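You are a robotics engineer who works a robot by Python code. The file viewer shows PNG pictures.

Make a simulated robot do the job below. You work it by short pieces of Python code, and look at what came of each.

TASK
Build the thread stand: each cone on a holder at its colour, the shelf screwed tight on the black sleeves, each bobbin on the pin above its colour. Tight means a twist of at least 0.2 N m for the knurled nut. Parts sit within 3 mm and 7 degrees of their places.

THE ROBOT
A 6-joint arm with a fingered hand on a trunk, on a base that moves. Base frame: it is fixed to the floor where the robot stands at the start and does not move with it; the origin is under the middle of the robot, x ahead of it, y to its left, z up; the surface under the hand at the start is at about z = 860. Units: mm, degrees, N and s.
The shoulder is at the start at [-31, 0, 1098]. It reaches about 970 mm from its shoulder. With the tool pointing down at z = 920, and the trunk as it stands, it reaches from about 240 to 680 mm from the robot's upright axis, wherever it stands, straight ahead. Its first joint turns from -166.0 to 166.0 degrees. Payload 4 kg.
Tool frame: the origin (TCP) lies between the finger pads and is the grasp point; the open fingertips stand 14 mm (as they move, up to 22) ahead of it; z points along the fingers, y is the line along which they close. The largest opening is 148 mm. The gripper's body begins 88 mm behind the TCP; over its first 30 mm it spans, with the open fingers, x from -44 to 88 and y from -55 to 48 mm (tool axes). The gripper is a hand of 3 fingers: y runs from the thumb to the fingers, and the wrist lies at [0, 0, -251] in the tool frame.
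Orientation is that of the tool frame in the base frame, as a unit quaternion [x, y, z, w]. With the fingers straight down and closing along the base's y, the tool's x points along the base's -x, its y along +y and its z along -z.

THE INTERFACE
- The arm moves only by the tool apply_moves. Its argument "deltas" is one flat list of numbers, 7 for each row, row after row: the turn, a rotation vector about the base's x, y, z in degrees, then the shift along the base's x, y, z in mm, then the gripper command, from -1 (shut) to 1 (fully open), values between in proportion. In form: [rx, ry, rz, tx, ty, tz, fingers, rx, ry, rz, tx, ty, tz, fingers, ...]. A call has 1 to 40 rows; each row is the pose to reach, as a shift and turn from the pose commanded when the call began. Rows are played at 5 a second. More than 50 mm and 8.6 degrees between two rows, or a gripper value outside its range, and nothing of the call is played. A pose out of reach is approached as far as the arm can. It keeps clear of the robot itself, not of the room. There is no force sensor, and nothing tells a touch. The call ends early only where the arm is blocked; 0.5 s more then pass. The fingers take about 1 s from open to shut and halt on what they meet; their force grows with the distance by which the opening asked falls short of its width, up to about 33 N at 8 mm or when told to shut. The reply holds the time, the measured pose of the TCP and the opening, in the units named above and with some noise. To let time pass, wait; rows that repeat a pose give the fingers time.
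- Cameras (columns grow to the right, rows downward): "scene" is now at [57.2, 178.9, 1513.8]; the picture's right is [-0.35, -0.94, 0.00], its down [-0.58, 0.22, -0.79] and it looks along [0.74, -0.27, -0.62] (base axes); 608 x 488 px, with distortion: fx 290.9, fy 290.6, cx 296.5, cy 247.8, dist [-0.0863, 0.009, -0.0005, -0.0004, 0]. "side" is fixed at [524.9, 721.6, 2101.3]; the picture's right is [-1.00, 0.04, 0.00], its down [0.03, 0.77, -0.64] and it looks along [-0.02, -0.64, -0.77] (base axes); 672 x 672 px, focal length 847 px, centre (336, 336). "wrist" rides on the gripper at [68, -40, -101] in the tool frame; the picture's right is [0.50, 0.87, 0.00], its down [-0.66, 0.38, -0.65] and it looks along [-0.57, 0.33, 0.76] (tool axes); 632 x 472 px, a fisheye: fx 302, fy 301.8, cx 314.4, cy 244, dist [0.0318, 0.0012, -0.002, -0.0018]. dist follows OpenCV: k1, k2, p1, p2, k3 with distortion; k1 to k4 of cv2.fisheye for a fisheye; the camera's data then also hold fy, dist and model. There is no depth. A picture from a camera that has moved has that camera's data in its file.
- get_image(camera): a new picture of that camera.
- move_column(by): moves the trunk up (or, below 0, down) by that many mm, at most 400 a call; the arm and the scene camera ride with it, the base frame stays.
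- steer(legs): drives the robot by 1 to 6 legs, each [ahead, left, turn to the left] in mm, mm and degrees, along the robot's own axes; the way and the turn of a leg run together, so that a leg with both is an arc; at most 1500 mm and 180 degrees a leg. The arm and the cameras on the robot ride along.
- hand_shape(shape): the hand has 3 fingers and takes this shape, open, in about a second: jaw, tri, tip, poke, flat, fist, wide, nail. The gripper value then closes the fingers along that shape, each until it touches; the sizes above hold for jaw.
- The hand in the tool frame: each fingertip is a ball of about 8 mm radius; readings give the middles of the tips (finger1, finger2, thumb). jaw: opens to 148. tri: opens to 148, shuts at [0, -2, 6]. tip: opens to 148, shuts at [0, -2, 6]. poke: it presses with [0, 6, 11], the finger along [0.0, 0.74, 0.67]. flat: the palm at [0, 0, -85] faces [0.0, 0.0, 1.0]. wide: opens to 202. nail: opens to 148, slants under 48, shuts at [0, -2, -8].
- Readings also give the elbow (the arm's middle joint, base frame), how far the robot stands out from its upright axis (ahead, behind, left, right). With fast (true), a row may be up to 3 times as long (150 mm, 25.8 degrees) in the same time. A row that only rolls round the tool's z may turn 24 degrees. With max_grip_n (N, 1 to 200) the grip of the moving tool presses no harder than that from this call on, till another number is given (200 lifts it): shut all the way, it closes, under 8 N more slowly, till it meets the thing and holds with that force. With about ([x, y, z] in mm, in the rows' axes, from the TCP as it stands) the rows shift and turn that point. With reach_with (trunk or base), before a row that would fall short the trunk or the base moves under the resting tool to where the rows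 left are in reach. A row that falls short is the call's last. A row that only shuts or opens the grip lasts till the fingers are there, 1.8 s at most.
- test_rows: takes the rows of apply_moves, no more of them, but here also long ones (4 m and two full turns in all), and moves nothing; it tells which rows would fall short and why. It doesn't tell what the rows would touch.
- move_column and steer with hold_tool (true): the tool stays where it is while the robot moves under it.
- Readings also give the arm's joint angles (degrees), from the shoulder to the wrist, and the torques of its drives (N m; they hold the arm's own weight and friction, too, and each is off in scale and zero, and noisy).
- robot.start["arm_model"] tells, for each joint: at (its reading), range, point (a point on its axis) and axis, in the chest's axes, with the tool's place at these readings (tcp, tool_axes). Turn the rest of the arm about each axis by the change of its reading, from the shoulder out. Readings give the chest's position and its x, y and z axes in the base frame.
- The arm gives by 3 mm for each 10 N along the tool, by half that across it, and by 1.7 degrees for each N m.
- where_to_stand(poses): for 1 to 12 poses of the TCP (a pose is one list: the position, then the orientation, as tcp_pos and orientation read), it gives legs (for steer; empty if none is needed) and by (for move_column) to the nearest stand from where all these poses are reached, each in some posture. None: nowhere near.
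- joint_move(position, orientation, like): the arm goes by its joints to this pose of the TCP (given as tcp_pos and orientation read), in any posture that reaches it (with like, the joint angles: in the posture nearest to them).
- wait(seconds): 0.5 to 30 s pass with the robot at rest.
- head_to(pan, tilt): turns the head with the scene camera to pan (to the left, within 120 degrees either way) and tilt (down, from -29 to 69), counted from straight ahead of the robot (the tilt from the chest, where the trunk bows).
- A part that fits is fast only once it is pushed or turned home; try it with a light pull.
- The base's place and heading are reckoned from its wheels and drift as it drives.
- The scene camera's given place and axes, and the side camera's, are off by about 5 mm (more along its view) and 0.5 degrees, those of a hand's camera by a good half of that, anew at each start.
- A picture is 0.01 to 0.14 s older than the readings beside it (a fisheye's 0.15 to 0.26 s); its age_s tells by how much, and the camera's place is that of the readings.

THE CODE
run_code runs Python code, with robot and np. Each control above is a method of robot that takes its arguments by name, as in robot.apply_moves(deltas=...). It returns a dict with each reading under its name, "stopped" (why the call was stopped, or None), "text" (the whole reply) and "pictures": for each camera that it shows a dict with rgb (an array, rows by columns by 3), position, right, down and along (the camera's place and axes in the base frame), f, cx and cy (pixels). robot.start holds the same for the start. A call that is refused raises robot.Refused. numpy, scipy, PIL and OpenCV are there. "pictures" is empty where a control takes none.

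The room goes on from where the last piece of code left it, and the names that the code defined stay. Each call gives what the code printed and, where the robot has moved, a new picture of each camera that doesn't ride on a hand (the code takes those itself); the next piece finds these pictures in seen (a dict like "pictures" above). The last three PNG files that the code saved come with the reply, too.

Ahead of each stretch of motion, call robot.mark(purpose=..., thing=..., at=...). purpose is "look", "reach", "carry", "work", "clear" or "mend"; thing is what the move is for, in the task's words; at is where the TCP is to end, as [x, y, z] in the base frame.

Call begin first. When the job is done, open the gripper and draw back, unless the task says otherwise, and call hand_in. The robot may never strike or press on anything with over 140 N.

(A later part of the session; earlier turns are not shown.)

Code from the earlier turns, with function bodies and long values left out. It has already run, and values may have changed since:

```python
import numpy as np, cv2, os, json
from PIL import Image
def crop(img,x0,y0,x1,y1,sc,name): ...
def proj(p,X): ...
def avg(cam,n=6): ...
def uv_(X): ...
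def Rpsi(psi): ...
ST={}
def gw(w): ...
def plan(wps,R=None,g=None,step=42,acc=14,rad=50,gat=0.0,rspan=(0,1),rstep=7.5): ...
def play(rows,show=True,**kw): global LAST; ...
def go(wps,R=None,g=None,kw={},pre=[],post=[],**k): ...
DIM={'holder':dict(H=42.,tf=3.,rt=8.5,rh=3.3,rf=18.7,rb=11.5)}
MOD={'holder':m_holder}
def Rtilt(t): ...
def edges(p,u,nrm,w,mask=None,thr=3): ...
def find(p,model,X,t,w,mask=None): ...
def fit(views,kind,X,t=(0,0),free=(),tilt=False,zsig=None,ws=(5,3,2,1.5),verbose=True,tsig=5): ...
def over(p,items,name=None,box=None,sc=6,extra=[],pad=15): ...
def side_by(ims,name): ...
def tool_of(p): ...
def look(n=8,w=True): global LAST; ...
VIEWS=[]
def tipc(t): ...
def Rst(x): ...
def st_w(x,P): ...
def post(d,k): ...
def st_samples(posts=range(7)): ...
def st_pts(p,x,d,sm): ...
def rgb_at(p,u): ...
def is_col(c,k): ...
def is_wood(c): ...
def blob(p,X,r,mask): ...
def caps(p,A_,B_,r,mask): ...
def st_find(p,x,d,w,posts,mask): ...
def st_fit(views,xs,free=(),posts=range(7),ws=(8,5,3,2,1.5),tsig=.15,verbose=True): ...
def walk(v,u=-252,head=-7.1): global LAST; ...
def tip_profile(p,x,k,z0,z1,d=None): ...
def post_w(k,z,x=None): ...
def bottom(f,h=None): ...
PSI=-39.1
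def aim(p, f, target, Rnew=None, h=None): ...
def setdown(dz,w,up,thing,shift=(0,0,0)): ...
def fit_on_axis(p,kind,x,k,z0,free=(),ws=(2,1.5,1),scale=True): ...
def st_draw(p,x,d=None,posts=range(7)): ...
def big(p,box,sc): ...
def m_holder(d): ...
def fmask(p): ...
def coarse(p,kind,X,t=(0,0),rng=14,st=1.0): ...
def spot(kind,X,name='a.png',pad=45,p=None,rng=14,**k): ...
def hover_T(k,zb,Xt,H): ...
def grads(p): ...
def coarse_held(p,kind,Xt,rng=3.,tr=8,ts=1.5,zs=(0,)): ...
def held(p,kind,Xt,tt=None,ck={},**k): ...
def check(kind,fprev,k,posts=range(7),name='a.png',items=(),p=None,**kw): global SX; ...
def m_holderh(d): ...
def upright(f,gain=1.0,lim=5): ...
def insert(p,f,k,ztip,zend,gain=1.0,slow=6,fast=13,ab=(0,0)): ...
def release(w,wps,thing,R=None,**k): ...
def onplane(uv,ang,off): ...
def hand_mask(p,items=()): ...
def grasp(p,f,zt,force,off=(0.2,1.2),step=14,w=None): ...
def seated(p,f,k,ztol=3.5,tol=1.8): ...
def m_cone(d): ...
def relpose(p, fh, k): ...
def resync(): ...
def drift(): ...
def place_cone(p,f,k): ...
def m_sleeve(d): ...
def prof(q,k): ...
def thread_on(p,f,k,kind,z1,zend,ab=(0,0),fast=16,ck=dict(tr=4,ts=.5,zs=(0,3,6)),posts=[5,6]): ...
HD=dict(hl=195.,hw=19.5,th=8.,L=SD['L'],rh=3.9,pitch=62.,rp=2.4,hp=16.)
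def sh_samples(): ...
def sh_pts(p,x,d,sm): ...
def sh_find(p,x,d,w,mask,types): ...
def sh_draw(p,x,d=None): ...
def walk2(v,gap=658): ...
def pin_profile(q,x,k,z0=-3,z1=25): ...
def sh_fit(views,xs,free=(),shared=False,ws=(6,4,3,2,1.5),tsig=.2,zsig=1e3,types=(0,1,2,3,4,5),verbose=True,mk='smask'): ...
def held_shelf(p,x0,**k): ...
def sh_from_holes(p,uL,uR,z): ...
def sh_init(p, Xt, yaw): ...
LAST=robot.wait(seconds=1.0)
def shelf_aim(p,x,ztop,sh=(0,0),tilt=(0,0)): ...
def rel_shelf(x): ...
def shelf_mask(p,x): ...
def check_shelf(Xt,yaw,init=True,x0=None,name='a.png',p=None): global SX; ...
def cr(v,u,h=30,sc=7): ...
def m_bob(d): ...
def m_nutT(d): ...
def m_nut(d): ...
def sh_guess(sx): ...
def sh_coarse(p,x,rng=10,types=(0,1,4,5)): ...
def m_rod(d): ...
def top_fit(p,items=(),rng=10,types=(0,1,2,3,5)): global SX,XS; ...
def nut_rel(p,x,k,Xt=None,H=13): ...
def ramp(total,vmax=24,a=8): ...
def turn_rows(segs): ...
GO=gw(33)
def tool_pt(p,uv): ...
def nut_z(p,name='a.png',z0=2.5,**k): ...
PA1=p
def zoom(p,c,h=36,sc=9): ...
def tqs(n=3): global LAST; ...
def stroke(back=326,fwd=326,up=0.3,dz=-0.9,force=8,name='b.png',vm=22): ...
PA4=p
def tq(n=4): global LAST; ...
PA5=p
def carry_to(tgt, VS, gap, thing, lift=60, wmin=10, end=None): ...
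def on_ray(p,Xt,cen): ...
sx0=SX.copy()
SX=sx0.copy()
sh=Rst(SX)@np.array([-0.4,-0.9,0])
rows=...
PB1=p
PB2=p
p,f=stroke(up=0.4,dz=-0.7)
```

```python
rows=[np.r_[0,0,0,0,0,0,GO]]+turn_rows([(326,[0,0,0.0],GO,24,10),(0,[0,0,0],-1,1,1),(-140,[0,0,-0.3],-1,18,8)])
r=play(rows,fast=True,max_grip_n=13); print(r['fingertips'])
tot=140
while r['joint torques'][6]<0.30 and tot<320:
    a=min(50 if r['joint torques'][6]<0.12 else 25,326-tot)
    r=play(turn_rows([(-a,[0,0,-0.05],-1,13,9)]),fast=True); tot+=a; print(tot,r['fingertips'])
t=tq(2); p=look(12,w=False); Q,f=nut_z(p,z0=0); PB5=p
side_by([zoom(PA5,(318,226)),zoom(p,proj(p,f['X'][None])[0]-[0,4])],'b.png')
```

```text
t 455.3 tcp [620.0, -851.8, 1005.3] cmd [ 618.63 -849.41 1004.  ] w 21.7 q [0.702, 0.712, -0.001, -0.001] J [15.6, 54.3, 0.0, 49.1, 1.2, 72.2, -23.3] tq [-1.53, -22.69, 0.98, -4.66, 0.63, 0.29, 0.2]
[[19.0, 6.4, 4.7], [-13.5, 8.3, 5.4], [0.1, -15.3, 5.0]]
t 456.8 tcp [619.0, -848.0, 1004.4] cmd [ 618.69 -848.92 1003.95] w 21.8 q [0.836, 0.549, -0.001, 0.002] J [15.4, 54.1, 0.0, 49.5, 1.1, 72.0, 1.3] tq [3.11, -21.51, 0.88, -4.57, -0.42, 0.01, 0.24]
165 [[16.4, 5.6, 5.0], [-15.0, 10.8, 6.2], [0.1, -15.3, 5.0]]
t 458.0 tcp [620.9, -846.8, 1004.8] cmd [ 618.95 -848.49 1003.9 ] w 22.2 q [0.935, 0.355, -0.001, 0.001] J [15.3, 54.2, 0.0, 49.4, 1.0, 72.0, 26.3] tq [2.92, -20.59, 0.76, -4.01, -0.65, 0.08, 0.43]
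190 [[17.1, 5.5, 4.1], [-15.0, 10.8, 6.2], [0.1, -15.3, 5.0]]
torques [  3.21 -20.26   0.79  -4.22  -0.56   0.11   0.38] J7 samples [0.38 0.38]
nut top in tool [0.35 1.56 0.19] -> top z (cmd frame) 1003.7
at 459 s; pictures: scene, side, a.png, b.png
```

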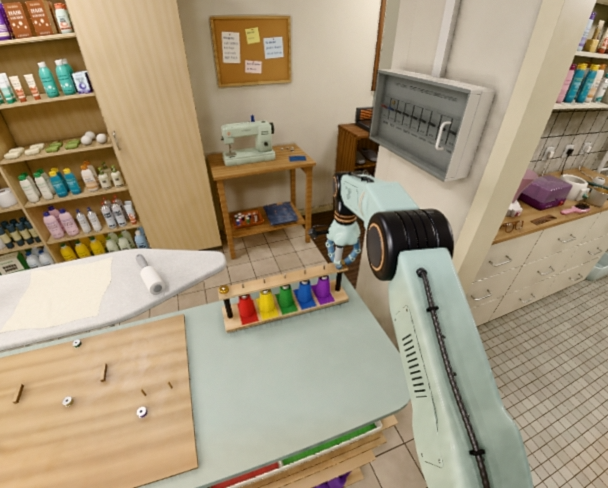

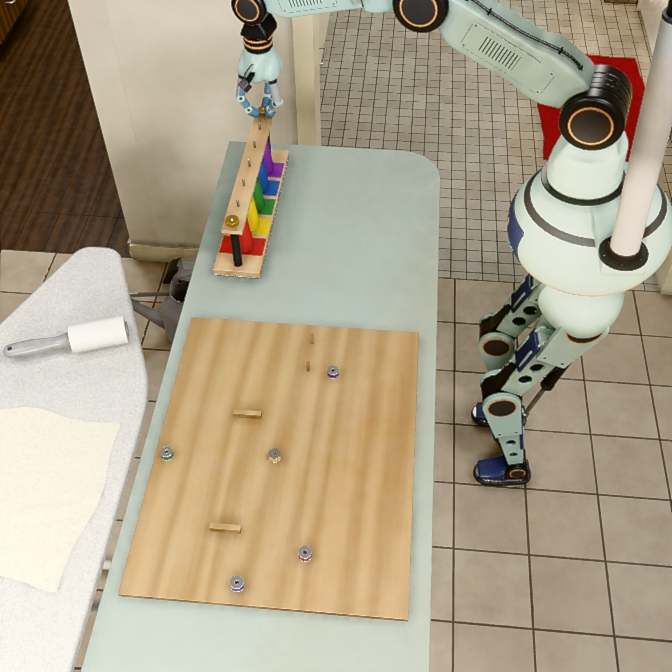

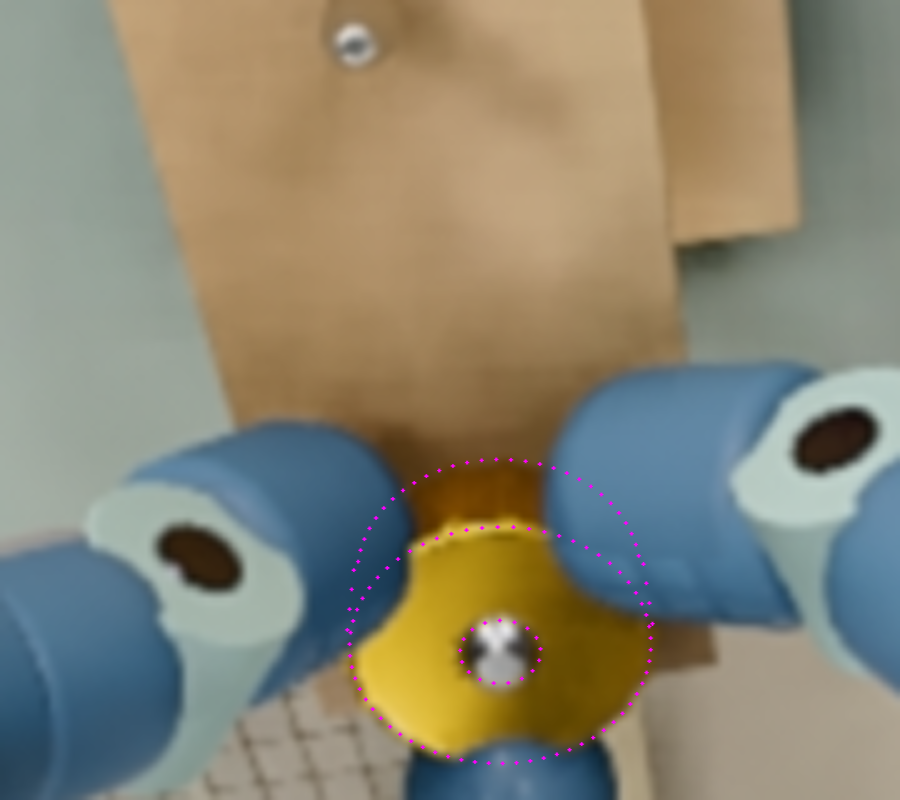

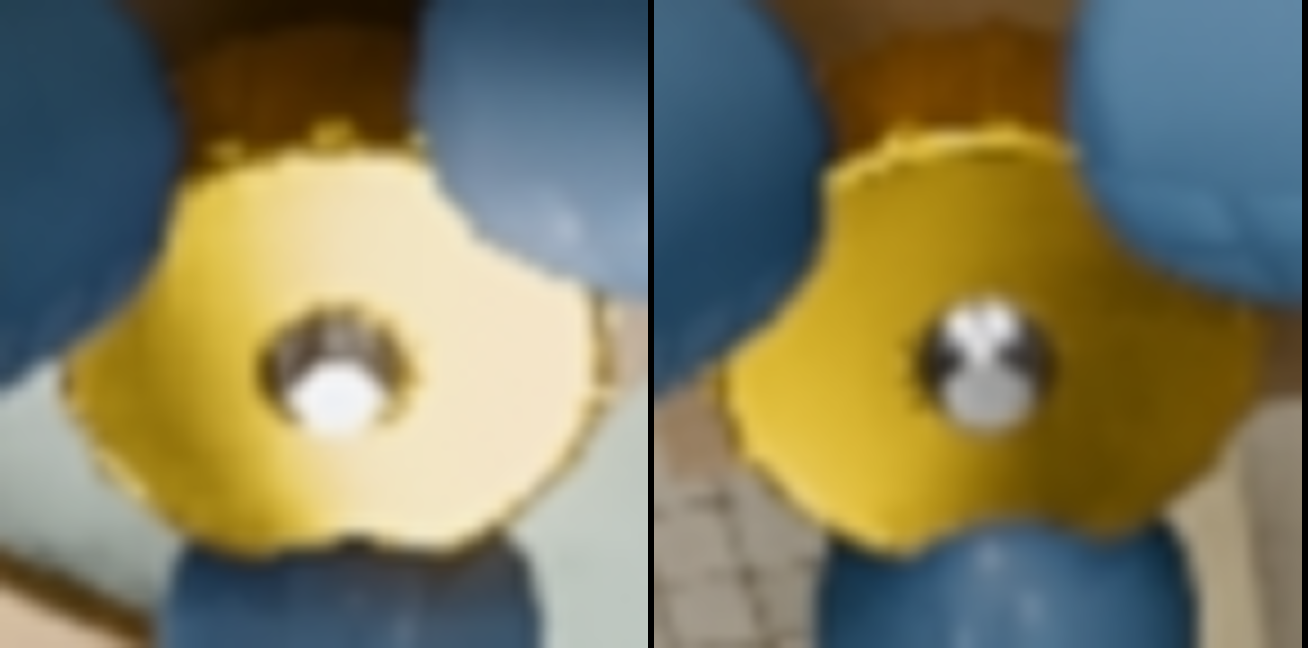

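```python
ims=[]
for i in (7,35,44):
    v=VIEWS[i]; u=proj(v,np.array([[515,-235,880.]]))[0]; print(i,u); x0=int(np.clip(u[0]-70,0,492)); y0=int(np.clip(u[1]-60,0,332)); print(x0,y0); ims.append(big(v,(x0,y0,x0+140,y0+140),3))
side_by(ims,'a.png')
sv=avg('side',6); Image.fromarray(big(sv,(130,310,370,610),4)).save('b.png')
```

```text
7 [182.43 195.15]
112 135
35 [415.85 111.74]
345 51
44 [309.9  102.64]
239 42
at 459 s; pictures: a.png, b.png
```

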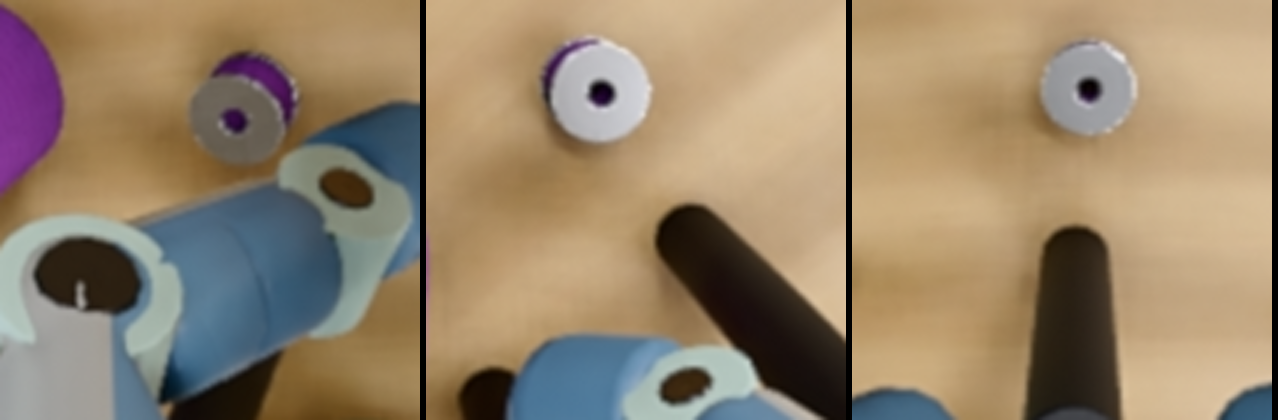

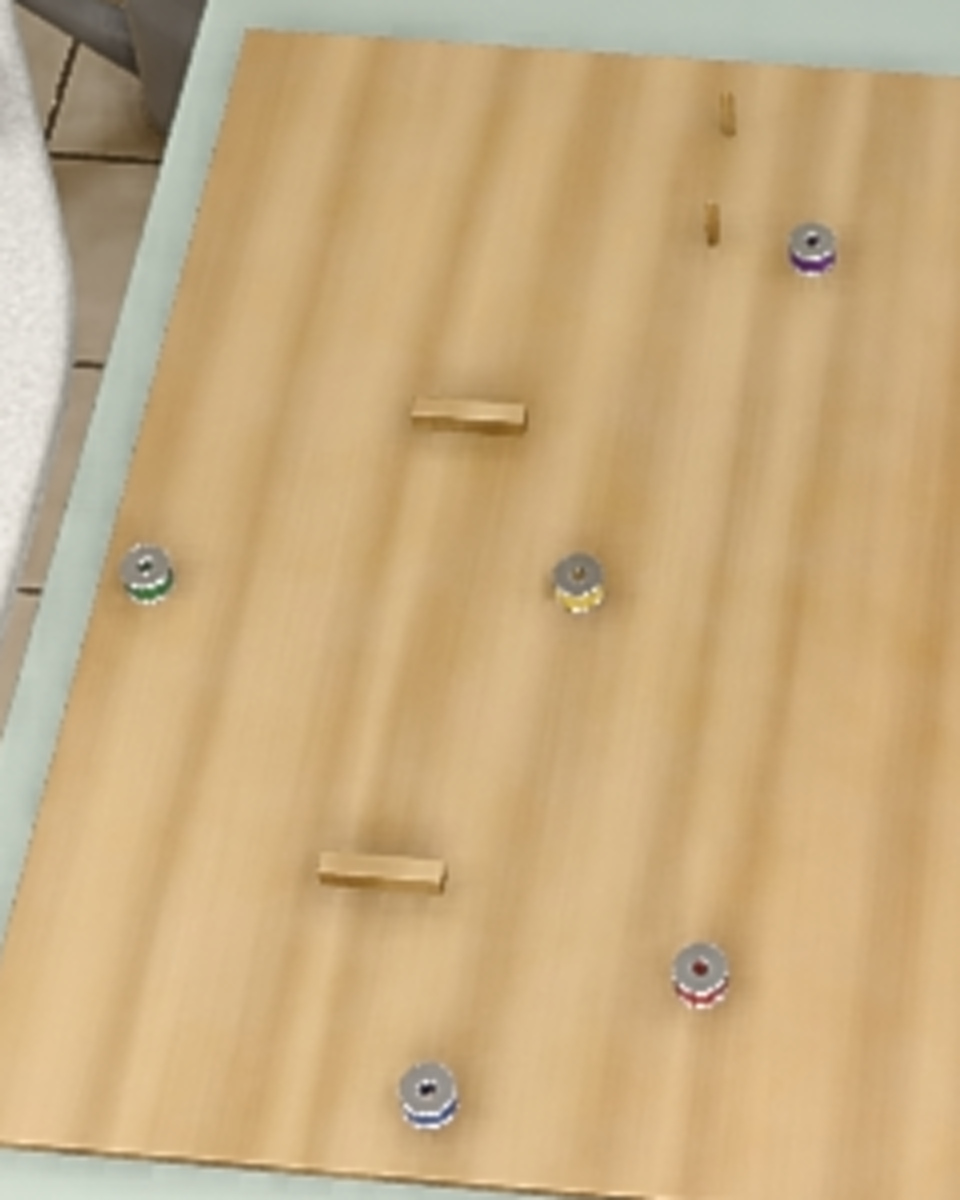

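```python
SHREL=np.array([647.1,-671.6,990.3,-8.48,0.05,0.3]); SXREL=np.array([647.2,-672.3,882.9,-8.47,0,0]); SX=SXREL.copy()
Xb=np.r_[499.9-3,-221+3,883.]+drift()*[1,1,0]; print(drift(),Xb)
P0=ST['p'].copy(); T=np.r_[Xb[:2],925.]
robot.mark(purpose='clear',thing='knurled nut',at=[float(a) for a in P0+[0,0,42]])
rows=[np.r_[0,0,0,0,0,0,GO],np.r_[0,0,0,0,0,8,GO],np.r_[0,0,0,0,0,24,GO]]
r=play(rows)
robot.mark(purpose='reach',thing='purple bobbin',at=[float(Xb[0]),float(Xb[1]),885.])
P0=ST['p'].copy()
r=go([P0+[-8,4,30],P0+[-110,200,28],T+[-6,-40,60],T],Rpsi(PSI-50),g=gw(34),step=45,acc=12,rad=60)
p,f=spot('bob',Xb,zsig=.01,ws=(3,2,1.5),pad=90)
```

```text
[-5.6  4.   0. ] [ 491.3 -214.   883. ]
t 460.7 tcp [620.3, -848.9, 1027.6] cmd [ 618.95 -848.49 1027.9 ] w 33.6 q [0.937, 0.35, -0.001, 0.002] J [15.5, 53.1, 0.0, 47.6, 1.0, 74.9, 26.8] tq [-0.5, -20.87, 1.07, -4.86, -0.05, 0.16, 0.02]
t 465.1 tcp [491.4, -215.0, 924.6] cmd [ 491.3 -214.   925. ] w 34.4 q [0.7, 0.714, -0.001, 0.0] J [-43.8, 51.8, 0.0, 70.5, -3.9, 54.4, 38.5] tq [-2.49, -20.31, 1.2, -4.17, 0.02, 0.04, 0.0]
bob X [ 492.72 -218.53  883.  ] t [-0. -0.] {} n 96 med 0.45 sd [0.05 0.05 0.01 0.   0.  ]
 rel tool [  0.67  -5.19 -42.92]
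at 466 s; pictures: scene, side, a.png
```

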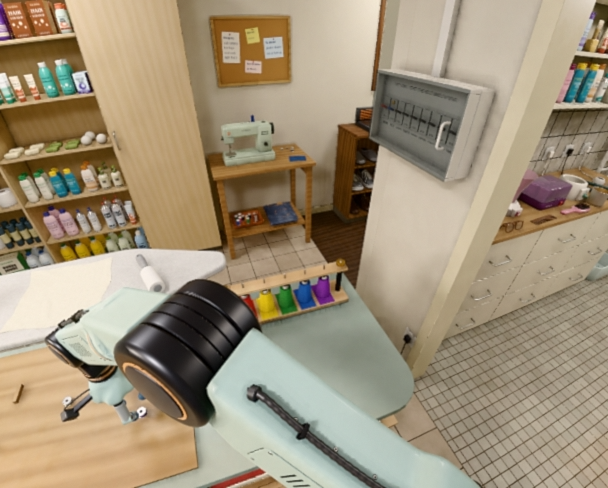

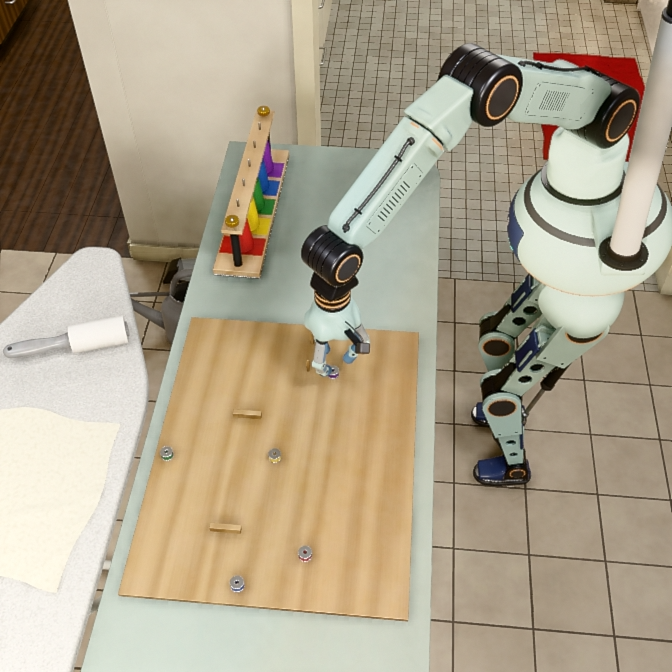

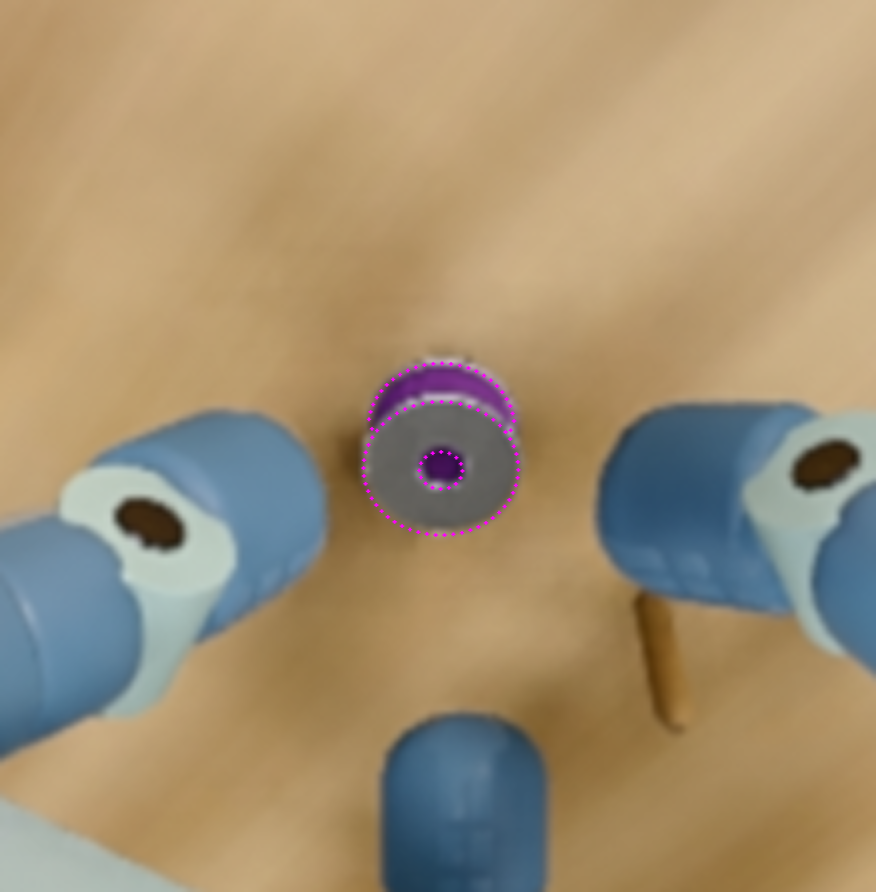

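```python
DIM['bob']=dict(H=13.2,ro=10.6,rw=10.0,rh=2.95)
f=fit([p],'bob',f['X']+[0,0,.7],zsig=.01,ws=(2,1.5))
print(p['T'],LAST['tcp_pos'])
r=grasp(p,f,2.0,8,step=11)
p=look(); print(LAST['joint torques'],LAST['width'],p['T'])
f=held(p,'bob',[0.2,1.2,2],ck=dict(tr=2,ts=1,zs=(-3,0,3)),zsig=1.5); print(on_ray(p,f['Xt'],[0.1,1.1]))
over(p,[f],'a.png',pad=40)
```

```text
bob X [ 492.42 -218.15  883.7 ] t [ 0. -0.] {} n 96 med 0.66 sd [0.05 0.05 0.01 0.   0.  ]
[ 492.05 -213.33  925.92] [491.6, -214.9, 924.7]
t 468.4 tcp [491.1, -218.7, 885.5] cmd [ 490.47 -219.04  884.78] w 17.9 q [0.701, 0.713, 0.0, 0.0] J [-43.3, 55.1, 0.0, 71.2, -4.0, 50.4, 38.3] tq [-2.47, -20.3, 1.14, -4.0, -0.01, 0.07, 0.02]
 tips [[15.7, 8.3, 4.9], [-12.5, 8.1, 4.6], [0.3, -15.1, 4.7]] (array([1.65, 0.78]), np.float64(15.93483431408421), np.float64(4.733333333333333))
[-2.74, -20.45, 1.04, -4.16, -0.03, 0.1, 0.0] 17.9 [ 492.13 -219.08  886.16]
bob X [ 494.24 -219.88  880.59] t [ 1.71 -6.07] {} n 49 med 0.27 sd [0.19 0.28 0.48 0.58 0.91]
 in tool [-0.84  2.1   5.58] axis at tips [-0.84  2.09] tips [1.17 0.51] 15.6 score 2.06
[0.29 1.41 3.83]
at 469 s; pictures: scene, side, a.png
```

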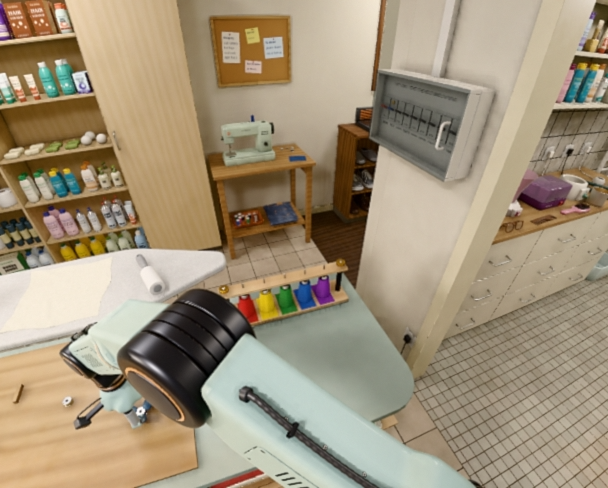

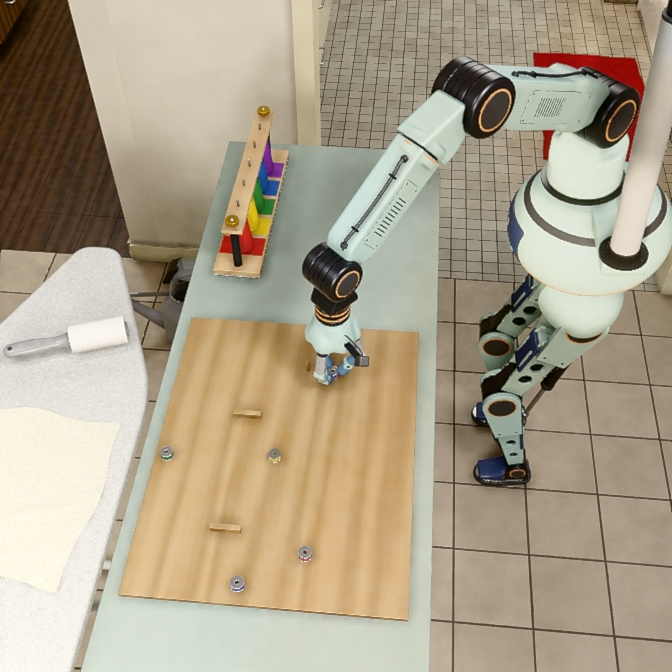

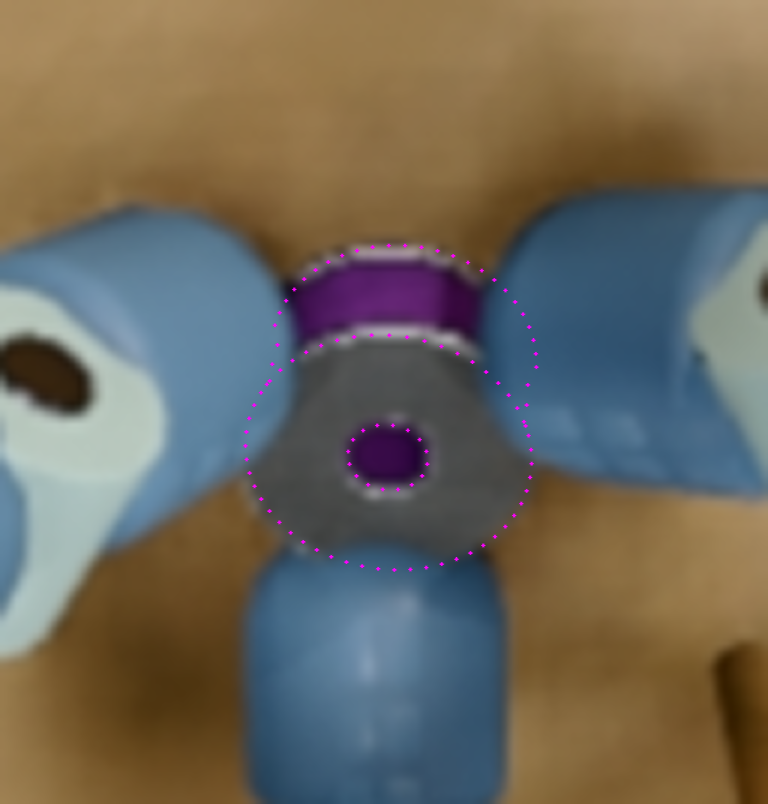

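```python
FB0=f; PB0=p
def pin_w(k,z,x=None):
    x=sh_guess(SX) if x is None else x
    return st_w(x,[0,(k-2)*HD['pitch'],z])[0]
print(pin_w(0,18.5),post_w(0,126))
tgt=pin_w(0,18.5+24+12+4)
robot.mark(purpose='carry',thing='purple bobbin',at=[float(a) for a in pin_w(0,16)])
P0=ST['p'].copy()
r=go([P0+[0,0,75],np.r_[(P0*.55+tgt*.45)[:2]+[-10,0],tgt[2]+6],tgt],Rpsi(PSI),step=42,acc=8,rad=60,rspan=(.12,.9))
p=look(); crop(p['rgb'],160,40,480,290,4,'b.png'); print(LAST['width'])
```

```text
[ 628.81 -794.24 1008.8 ] [ 628.94 -794.95 1008.9 ]
t 473.8 tcp [631.0, -794.0, 1048.2] cmd [ 628.81 -794.24 1048.8 ] w 18.4 q [0.337, 0.942, 0.0, 0.0] J [10.8, 50.2, 0.0, 49.7, 0.9, 75.5, -68.2] tq [-0.4, -21.07, 1.08, -4.92, -0.17, 0.07, 0.04]
18.4
at 474 s; pictures: scene, side, b.png
```

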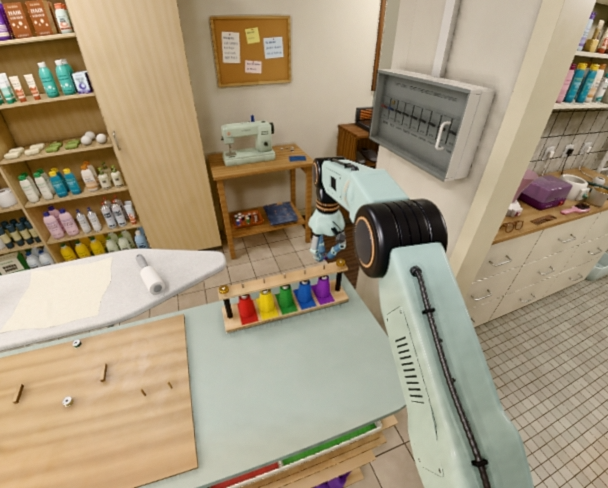

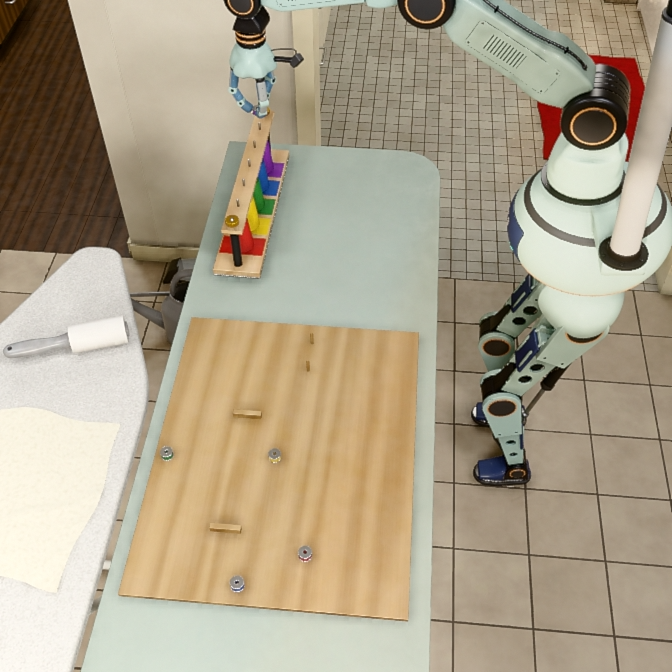

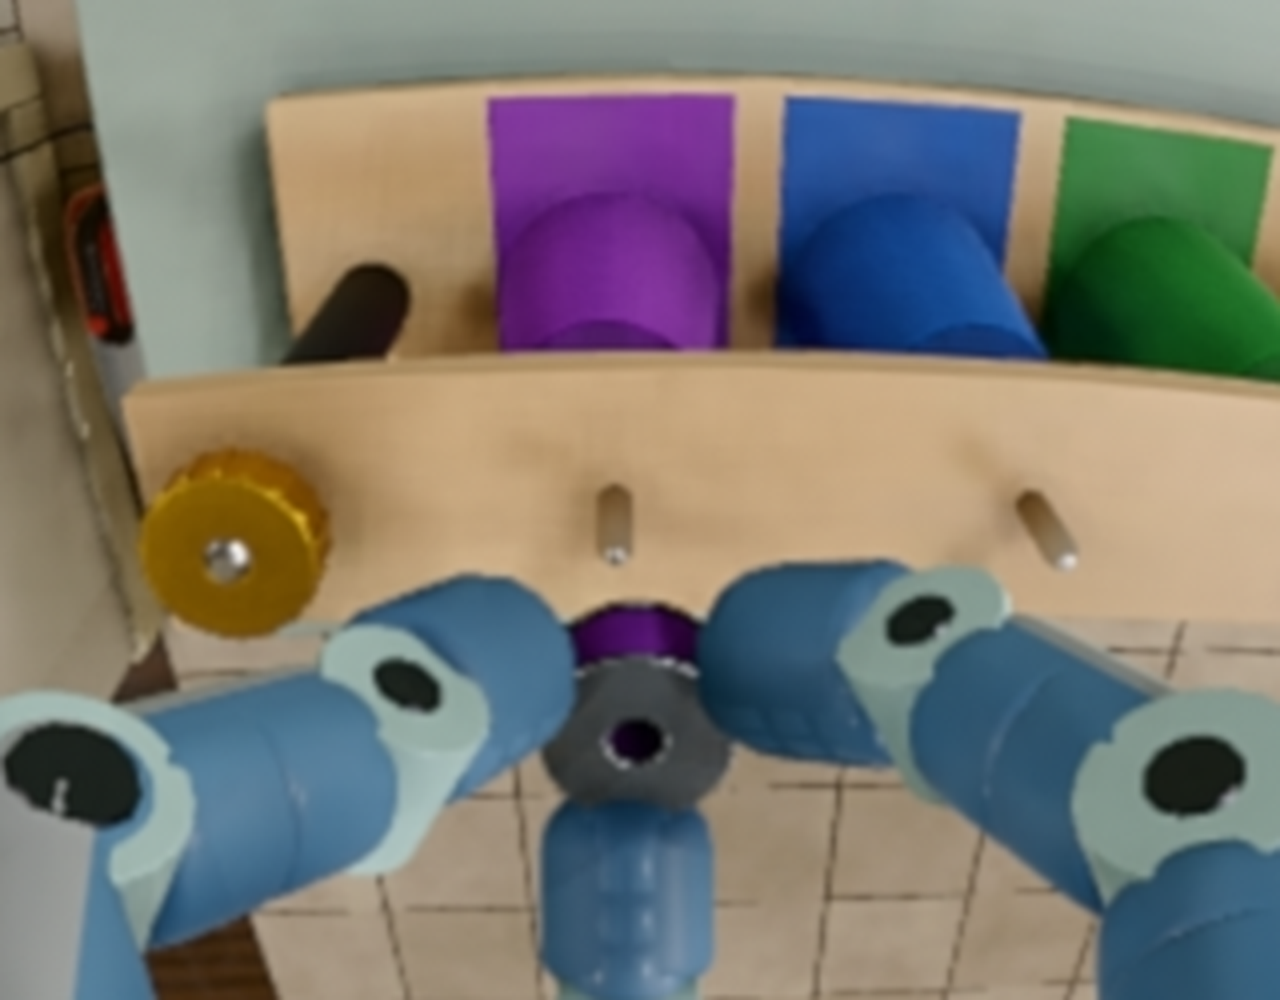

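```python
DIM['bob']=dict(H=12.,ro=10.6,rw=10.0,rh=2.95)
BC=np.array([0.2,1.1])
def m_bobT(d):
    return [(0,d['ro']),(0,d['rh'])],[],[(-d['H'],0,d['ro'],d['ro'])]
MOD['bobT']=m_bobT; DIM['bobT']=dict(DIM['bob'])
def bob_held(p,z0=3.5):
    p['mask']=fmask(p); X=p['T']+p['Rt'].apply([BC[0],BC[1],z0])
    f=fit([p],'bobT',coarse(p,'bobT',X,rng=3,st=.5),zsig=.1,ws=(2,1.5),verbose=False)
    Q=on_ray(p,p['Rt'].inv().apply(f['X']-p['T']),BC)
    f=fit([p],'bob',p['T']+p['Rt'].apply(Q),zsig=.05,ws=(2,1.5),tilt=True,tsig=3,verbose=False); f['Xt']=p['Rt'].inv().apply(f['X']-p['T'])
    print('bobbin top in tool',Q,'refit',f['Xt'],'tilt',f['t'],'tips',tipc(p['tips'])); f['Q']=Q
    return f
def bob_rel(p,f,x,k,tg=.0):
    Q=f['Q']; ax=Rtilt(np.array(f['t'])*tg)[:,2]
    b=p['T']+p['Rt'].apply(Q)-ax*12; e=b-pin_w(k,18.5,x); print('bobbin bottom rel pin tip (a,b,z)',Rst(SX).T@e); return e
def bob_check(k,rng=8,p=None,name='a.png',z0=3.5):
    if p is None: p=look()
    f=bob_held(p,z0); x,E=top_fit(p,[f],rng=rng); e=bob_rel(p,f,x,k)
    over(p,[f],name,box=(200,90,440,260),sc=5,extra=E); return p,f,x,e
p,f,x,e=bob_check(0,p=p)
print(proj(p,pin_w(0,18.5,x)[None]))
```

```text
bobbin top in tool [0.23 1.14 3.76] refit [0.46 1.07 3.75] tilt [ 0.06 -3.15] tips (array([1.37, 0.48]), np.float64(15.613048391055349), np.float64(4.6000000000000005))
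shelf [[ 646.45 -671.37  989.92   -8.42    0.05    0.48]] {} n 231 med 0.16 sd [0.05 0.04 0.13 0.02 0.07 0.19]
stand [[ 646.5  -672.    882.34   -8.45   -0.05    0.01]] {} n 134 med 0.12 sd [0.07 0.07 0.23 0.04 0.1  0.19]
hole L rel rod [ -0.31   0.51 100.27] hole R rel rod [ -0.13   0.51 100.08] roll 0.48
bobbin bottom rel pin tip (a,b,z) [ 2.49  2.43 24.39]
[[313.1  179.47]]
at 474 s; pictures: a.png
```

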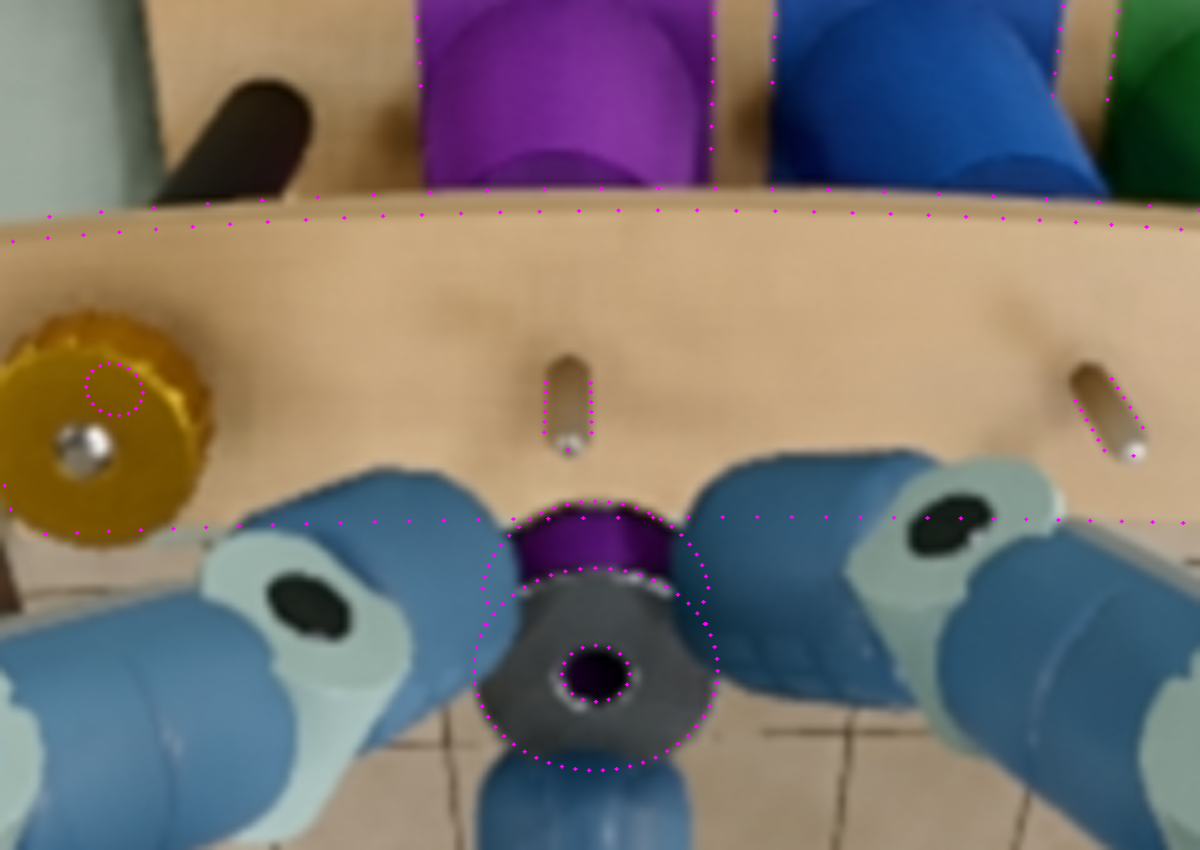

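```python
def bob_thread(e,z1=-5):
    P0=ST['p'].copy(); A0=P0-e+[0,0,3]; A1=P0-e+[0,0,z1]
    rows=plan([A0+[0,0,min(10,max(1,(e[2]-3)*.45))],A0],Rpsi(PSI),step=9,acc=5,rad=5); rv=rows[-1][:3]; n=int(np.ceil((3-z1)/2.7))
    rows+=[np.r_[rv,A0+(A1-A0)*(i+1)/n-P0,-1] for i in range(n)]
    return play(rows)
t_free=LAST['joint torques']; print(t_free)
r=bob_thread(e)
p,f,x,e=bob_check(0,rng=2); print(LAST['joint torques'])
```

```text
[-0.67, -21.05, 0.72, -4.8, -0.04, 0.15, 0.02]
t 476.1 tcp [625.2, -796.7, 1021.9] cmd [ 625.99 -796.3  1019.41] w 18.6 q [0.337, 0.942, 0.001, 0.002] J [11.1, 50.6, 0.0, 53.6, 1.0, 71.2, -68.6] tq [-0.68, -18.77, 1.01, -3.63, -0.06, 0.12, 0.01]
bobbin top in tool [0.26 1.19 3.75] refit [0.35 1.15 3.75] tilt [ 1.19 -0.05] tips (array([2.02, 0.86]), np.float64(16.056408988313276), np.float64(4.8999999999999995))
shelf [[ 647.93 -670.56  989.7    -8.42    0.13    0.19]] {} n 169 med 0.14 sd [0.08 0.1  0.13 0.04 0.1  0.18]
stand [[ 647.96 -671.18  882.48   -8.49   -0.07    0.02]] {} n 137 med 0.12 sd [0.07 0.07 0.21 0.04 0.09 0.19]
hole L rel rod [ -0.36   0.49 100.36] hole R rel rod [ 0.05  0.49 99.26] roll 0.2
bobbin bottom rel pin tip (a,b,z) [-1.59 -1.47 -2.1 ]
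[-0.55, -18.28, 0.72, -3.62, -0.04, 0.11, 0.04]
at 477 s; pictures: scene, side, a.png
```

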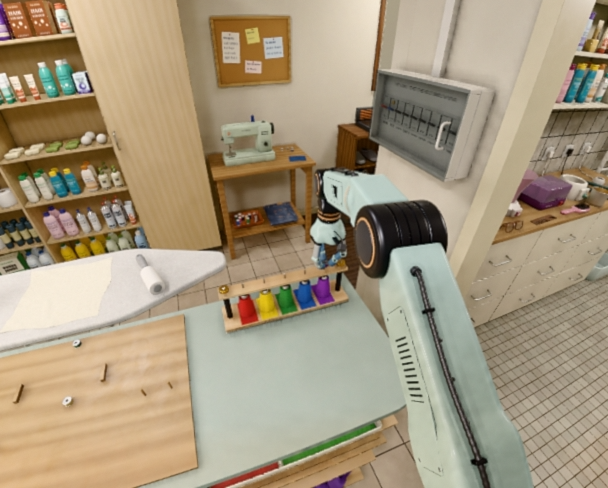

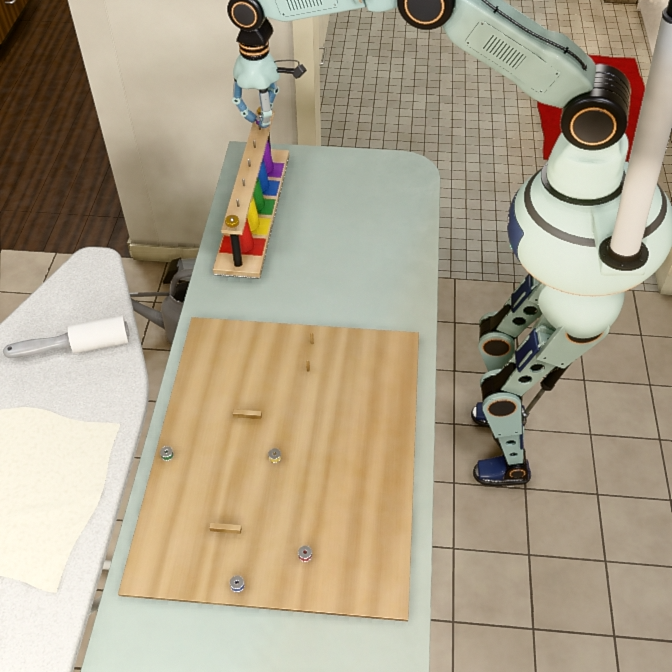

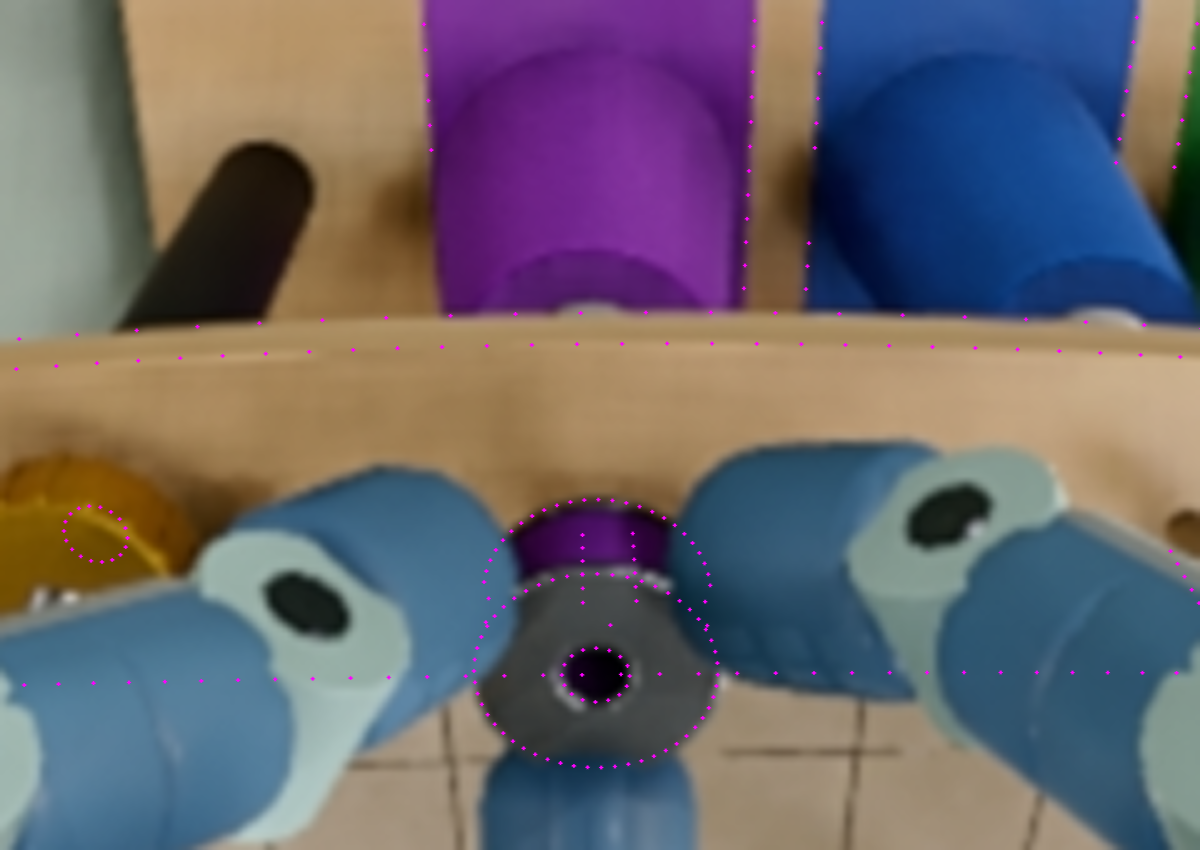

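```python
d=-np.r_[e[:2],0]*0.9
rows=[np.r_[0,0,0,d*.5+[0,0,2.5],-1],np.r_[0,0,0,d+[0,0,2.5],-1],np.r_[0,0,0,d+[0,0,0.8],-1],np.r_[0,0,0,d+[0,0,-1],-1]]
r=play(rows)
p,f,x,e=bob_check(0,rng=2); print(LAST['joint torques'])
```

```text
t 477.8 tcp [629.0, -795.1, 1018.7] cmd [ 627.6  -795.2  1018.41] w 18.5 q [0.337, 0.942, 0.0, 0.001] J [11.0, 51.0, 0.0, 53.2, 0.9, 71.2, -68.4] tq [-0.73, -20.56, 0.98, -4.34, -0.02, 0.15, 0.02]
bobbin top in tool [0.21 1.12 3.93] refit [0.57 0.97 3.91] tilt [ 0.17 -2.62] tips (array([1.77, 0.54]), np.float64(15.703828291944191), np.float64(5.333333333333333))
shelf [[ 647.16 -671.47  990.35   -8.42    0.11    0.18]] {} n 166 med 0.14 sd [0.08 0.08 0.13 0.04 0.09 0.17]
stand [[ 647.21 -672.02  883.06   -8.48   -0.06    0.02]] {} n 136 med 0.14 sd [0.07 0.07 0.21 0.04 0.09 0.19]
hole L rel rod [ -0.37   0.44 100.32] hole R rel rod [ 0.03  0.44 99.44] roll 0.18
bobbin bottom rel pin tip (a,b,z) [ 0.41  0.3  -5.67]
[-0.47, -20.76, 0.83, -4.27, -0.01, 0.25, 0.02]
at 478 s; pictures: scene, side, a.png
```

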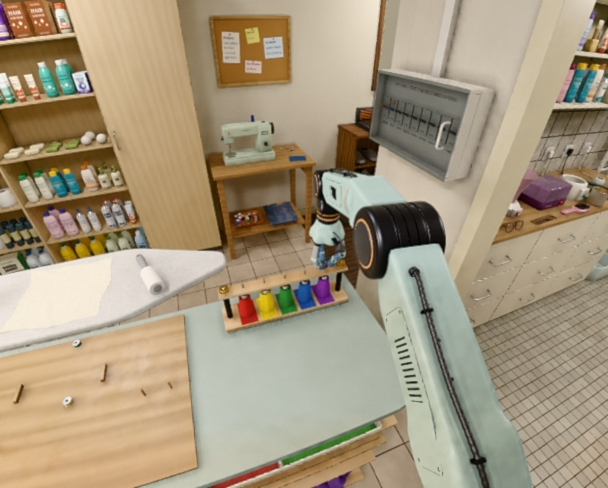

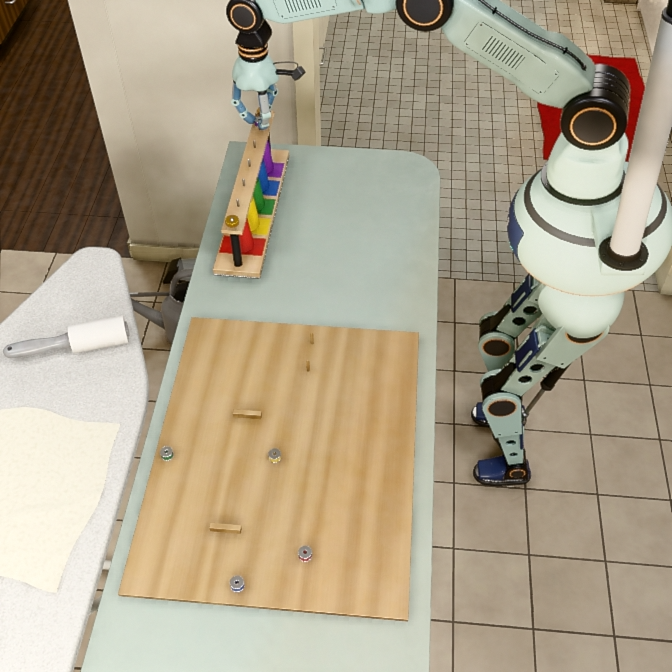

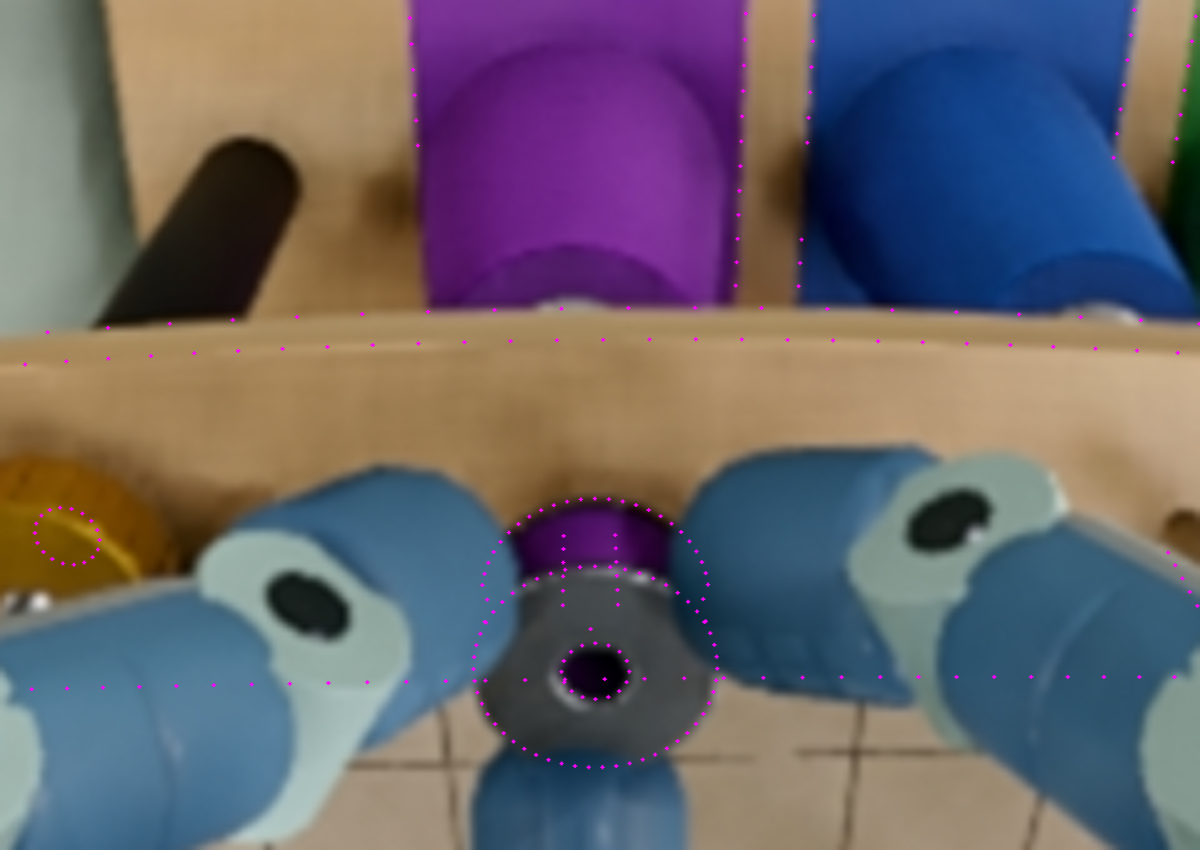

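```python
def bob_seat(e,extra=0.8):
    P0=ST['p'].copy(); A1=P0-np.r_[e[:2]*.6,0]+[0,0,-18.5-e[2]-extra]
    return go([A1],step=4.5,acc=3)
r=bob_seat(e)
p,f,x,e=bob_check(0,rng=2); print(LAST['joint torques'])
```

```text
t 479.5 tcp [627.8, -795.6, 1005.2] cmd [ 627.33 -795.34 1004.79] w 18.1 q [0.337, 0.942, 0.0, 0.001] J [10.9, 51.6, 0.0, 54.3, 0.9, 69.5, -68.4] tq [-0.66, -20.53, 1.03, -3.84, 0.01, 0.4, -0.04]
bobbin top in tool [0.27 1.21 3.01] refit [0.5  1.13 3.01] tilt [-1.34 -2.4 ] tips (array([0.75, 1.18]), np.float64(16.286183283348343), np.float64(5.199999999999999))
shelf [[ 648.22 -670.66  989.83   -8.37    0.12    0.25]] {} n 168 med 0.14 sd [0.09 0.13 0.13 0.05 0.09 0.15]
stand [[ 648.1  -671.44  882.68   -8.47   -0.08    0.  ]] {} n 136 med 0.14 sd [0.06 0.06 0.18 0.04 0.09 0.19]
hole L rel rod [ -0.32   0.66 100.25] hole R rel rod [ 0.29  0.66 99.25] roll 0.27
bobbin bottom rel pin tip (a,b,z) [ -0.28   0.28 -17.65]
[-1.06, -20.53, 0.92, -3.95, 0.08, 0.49, 0.03]
at 480 s; pictures: scene, side, a.png
```

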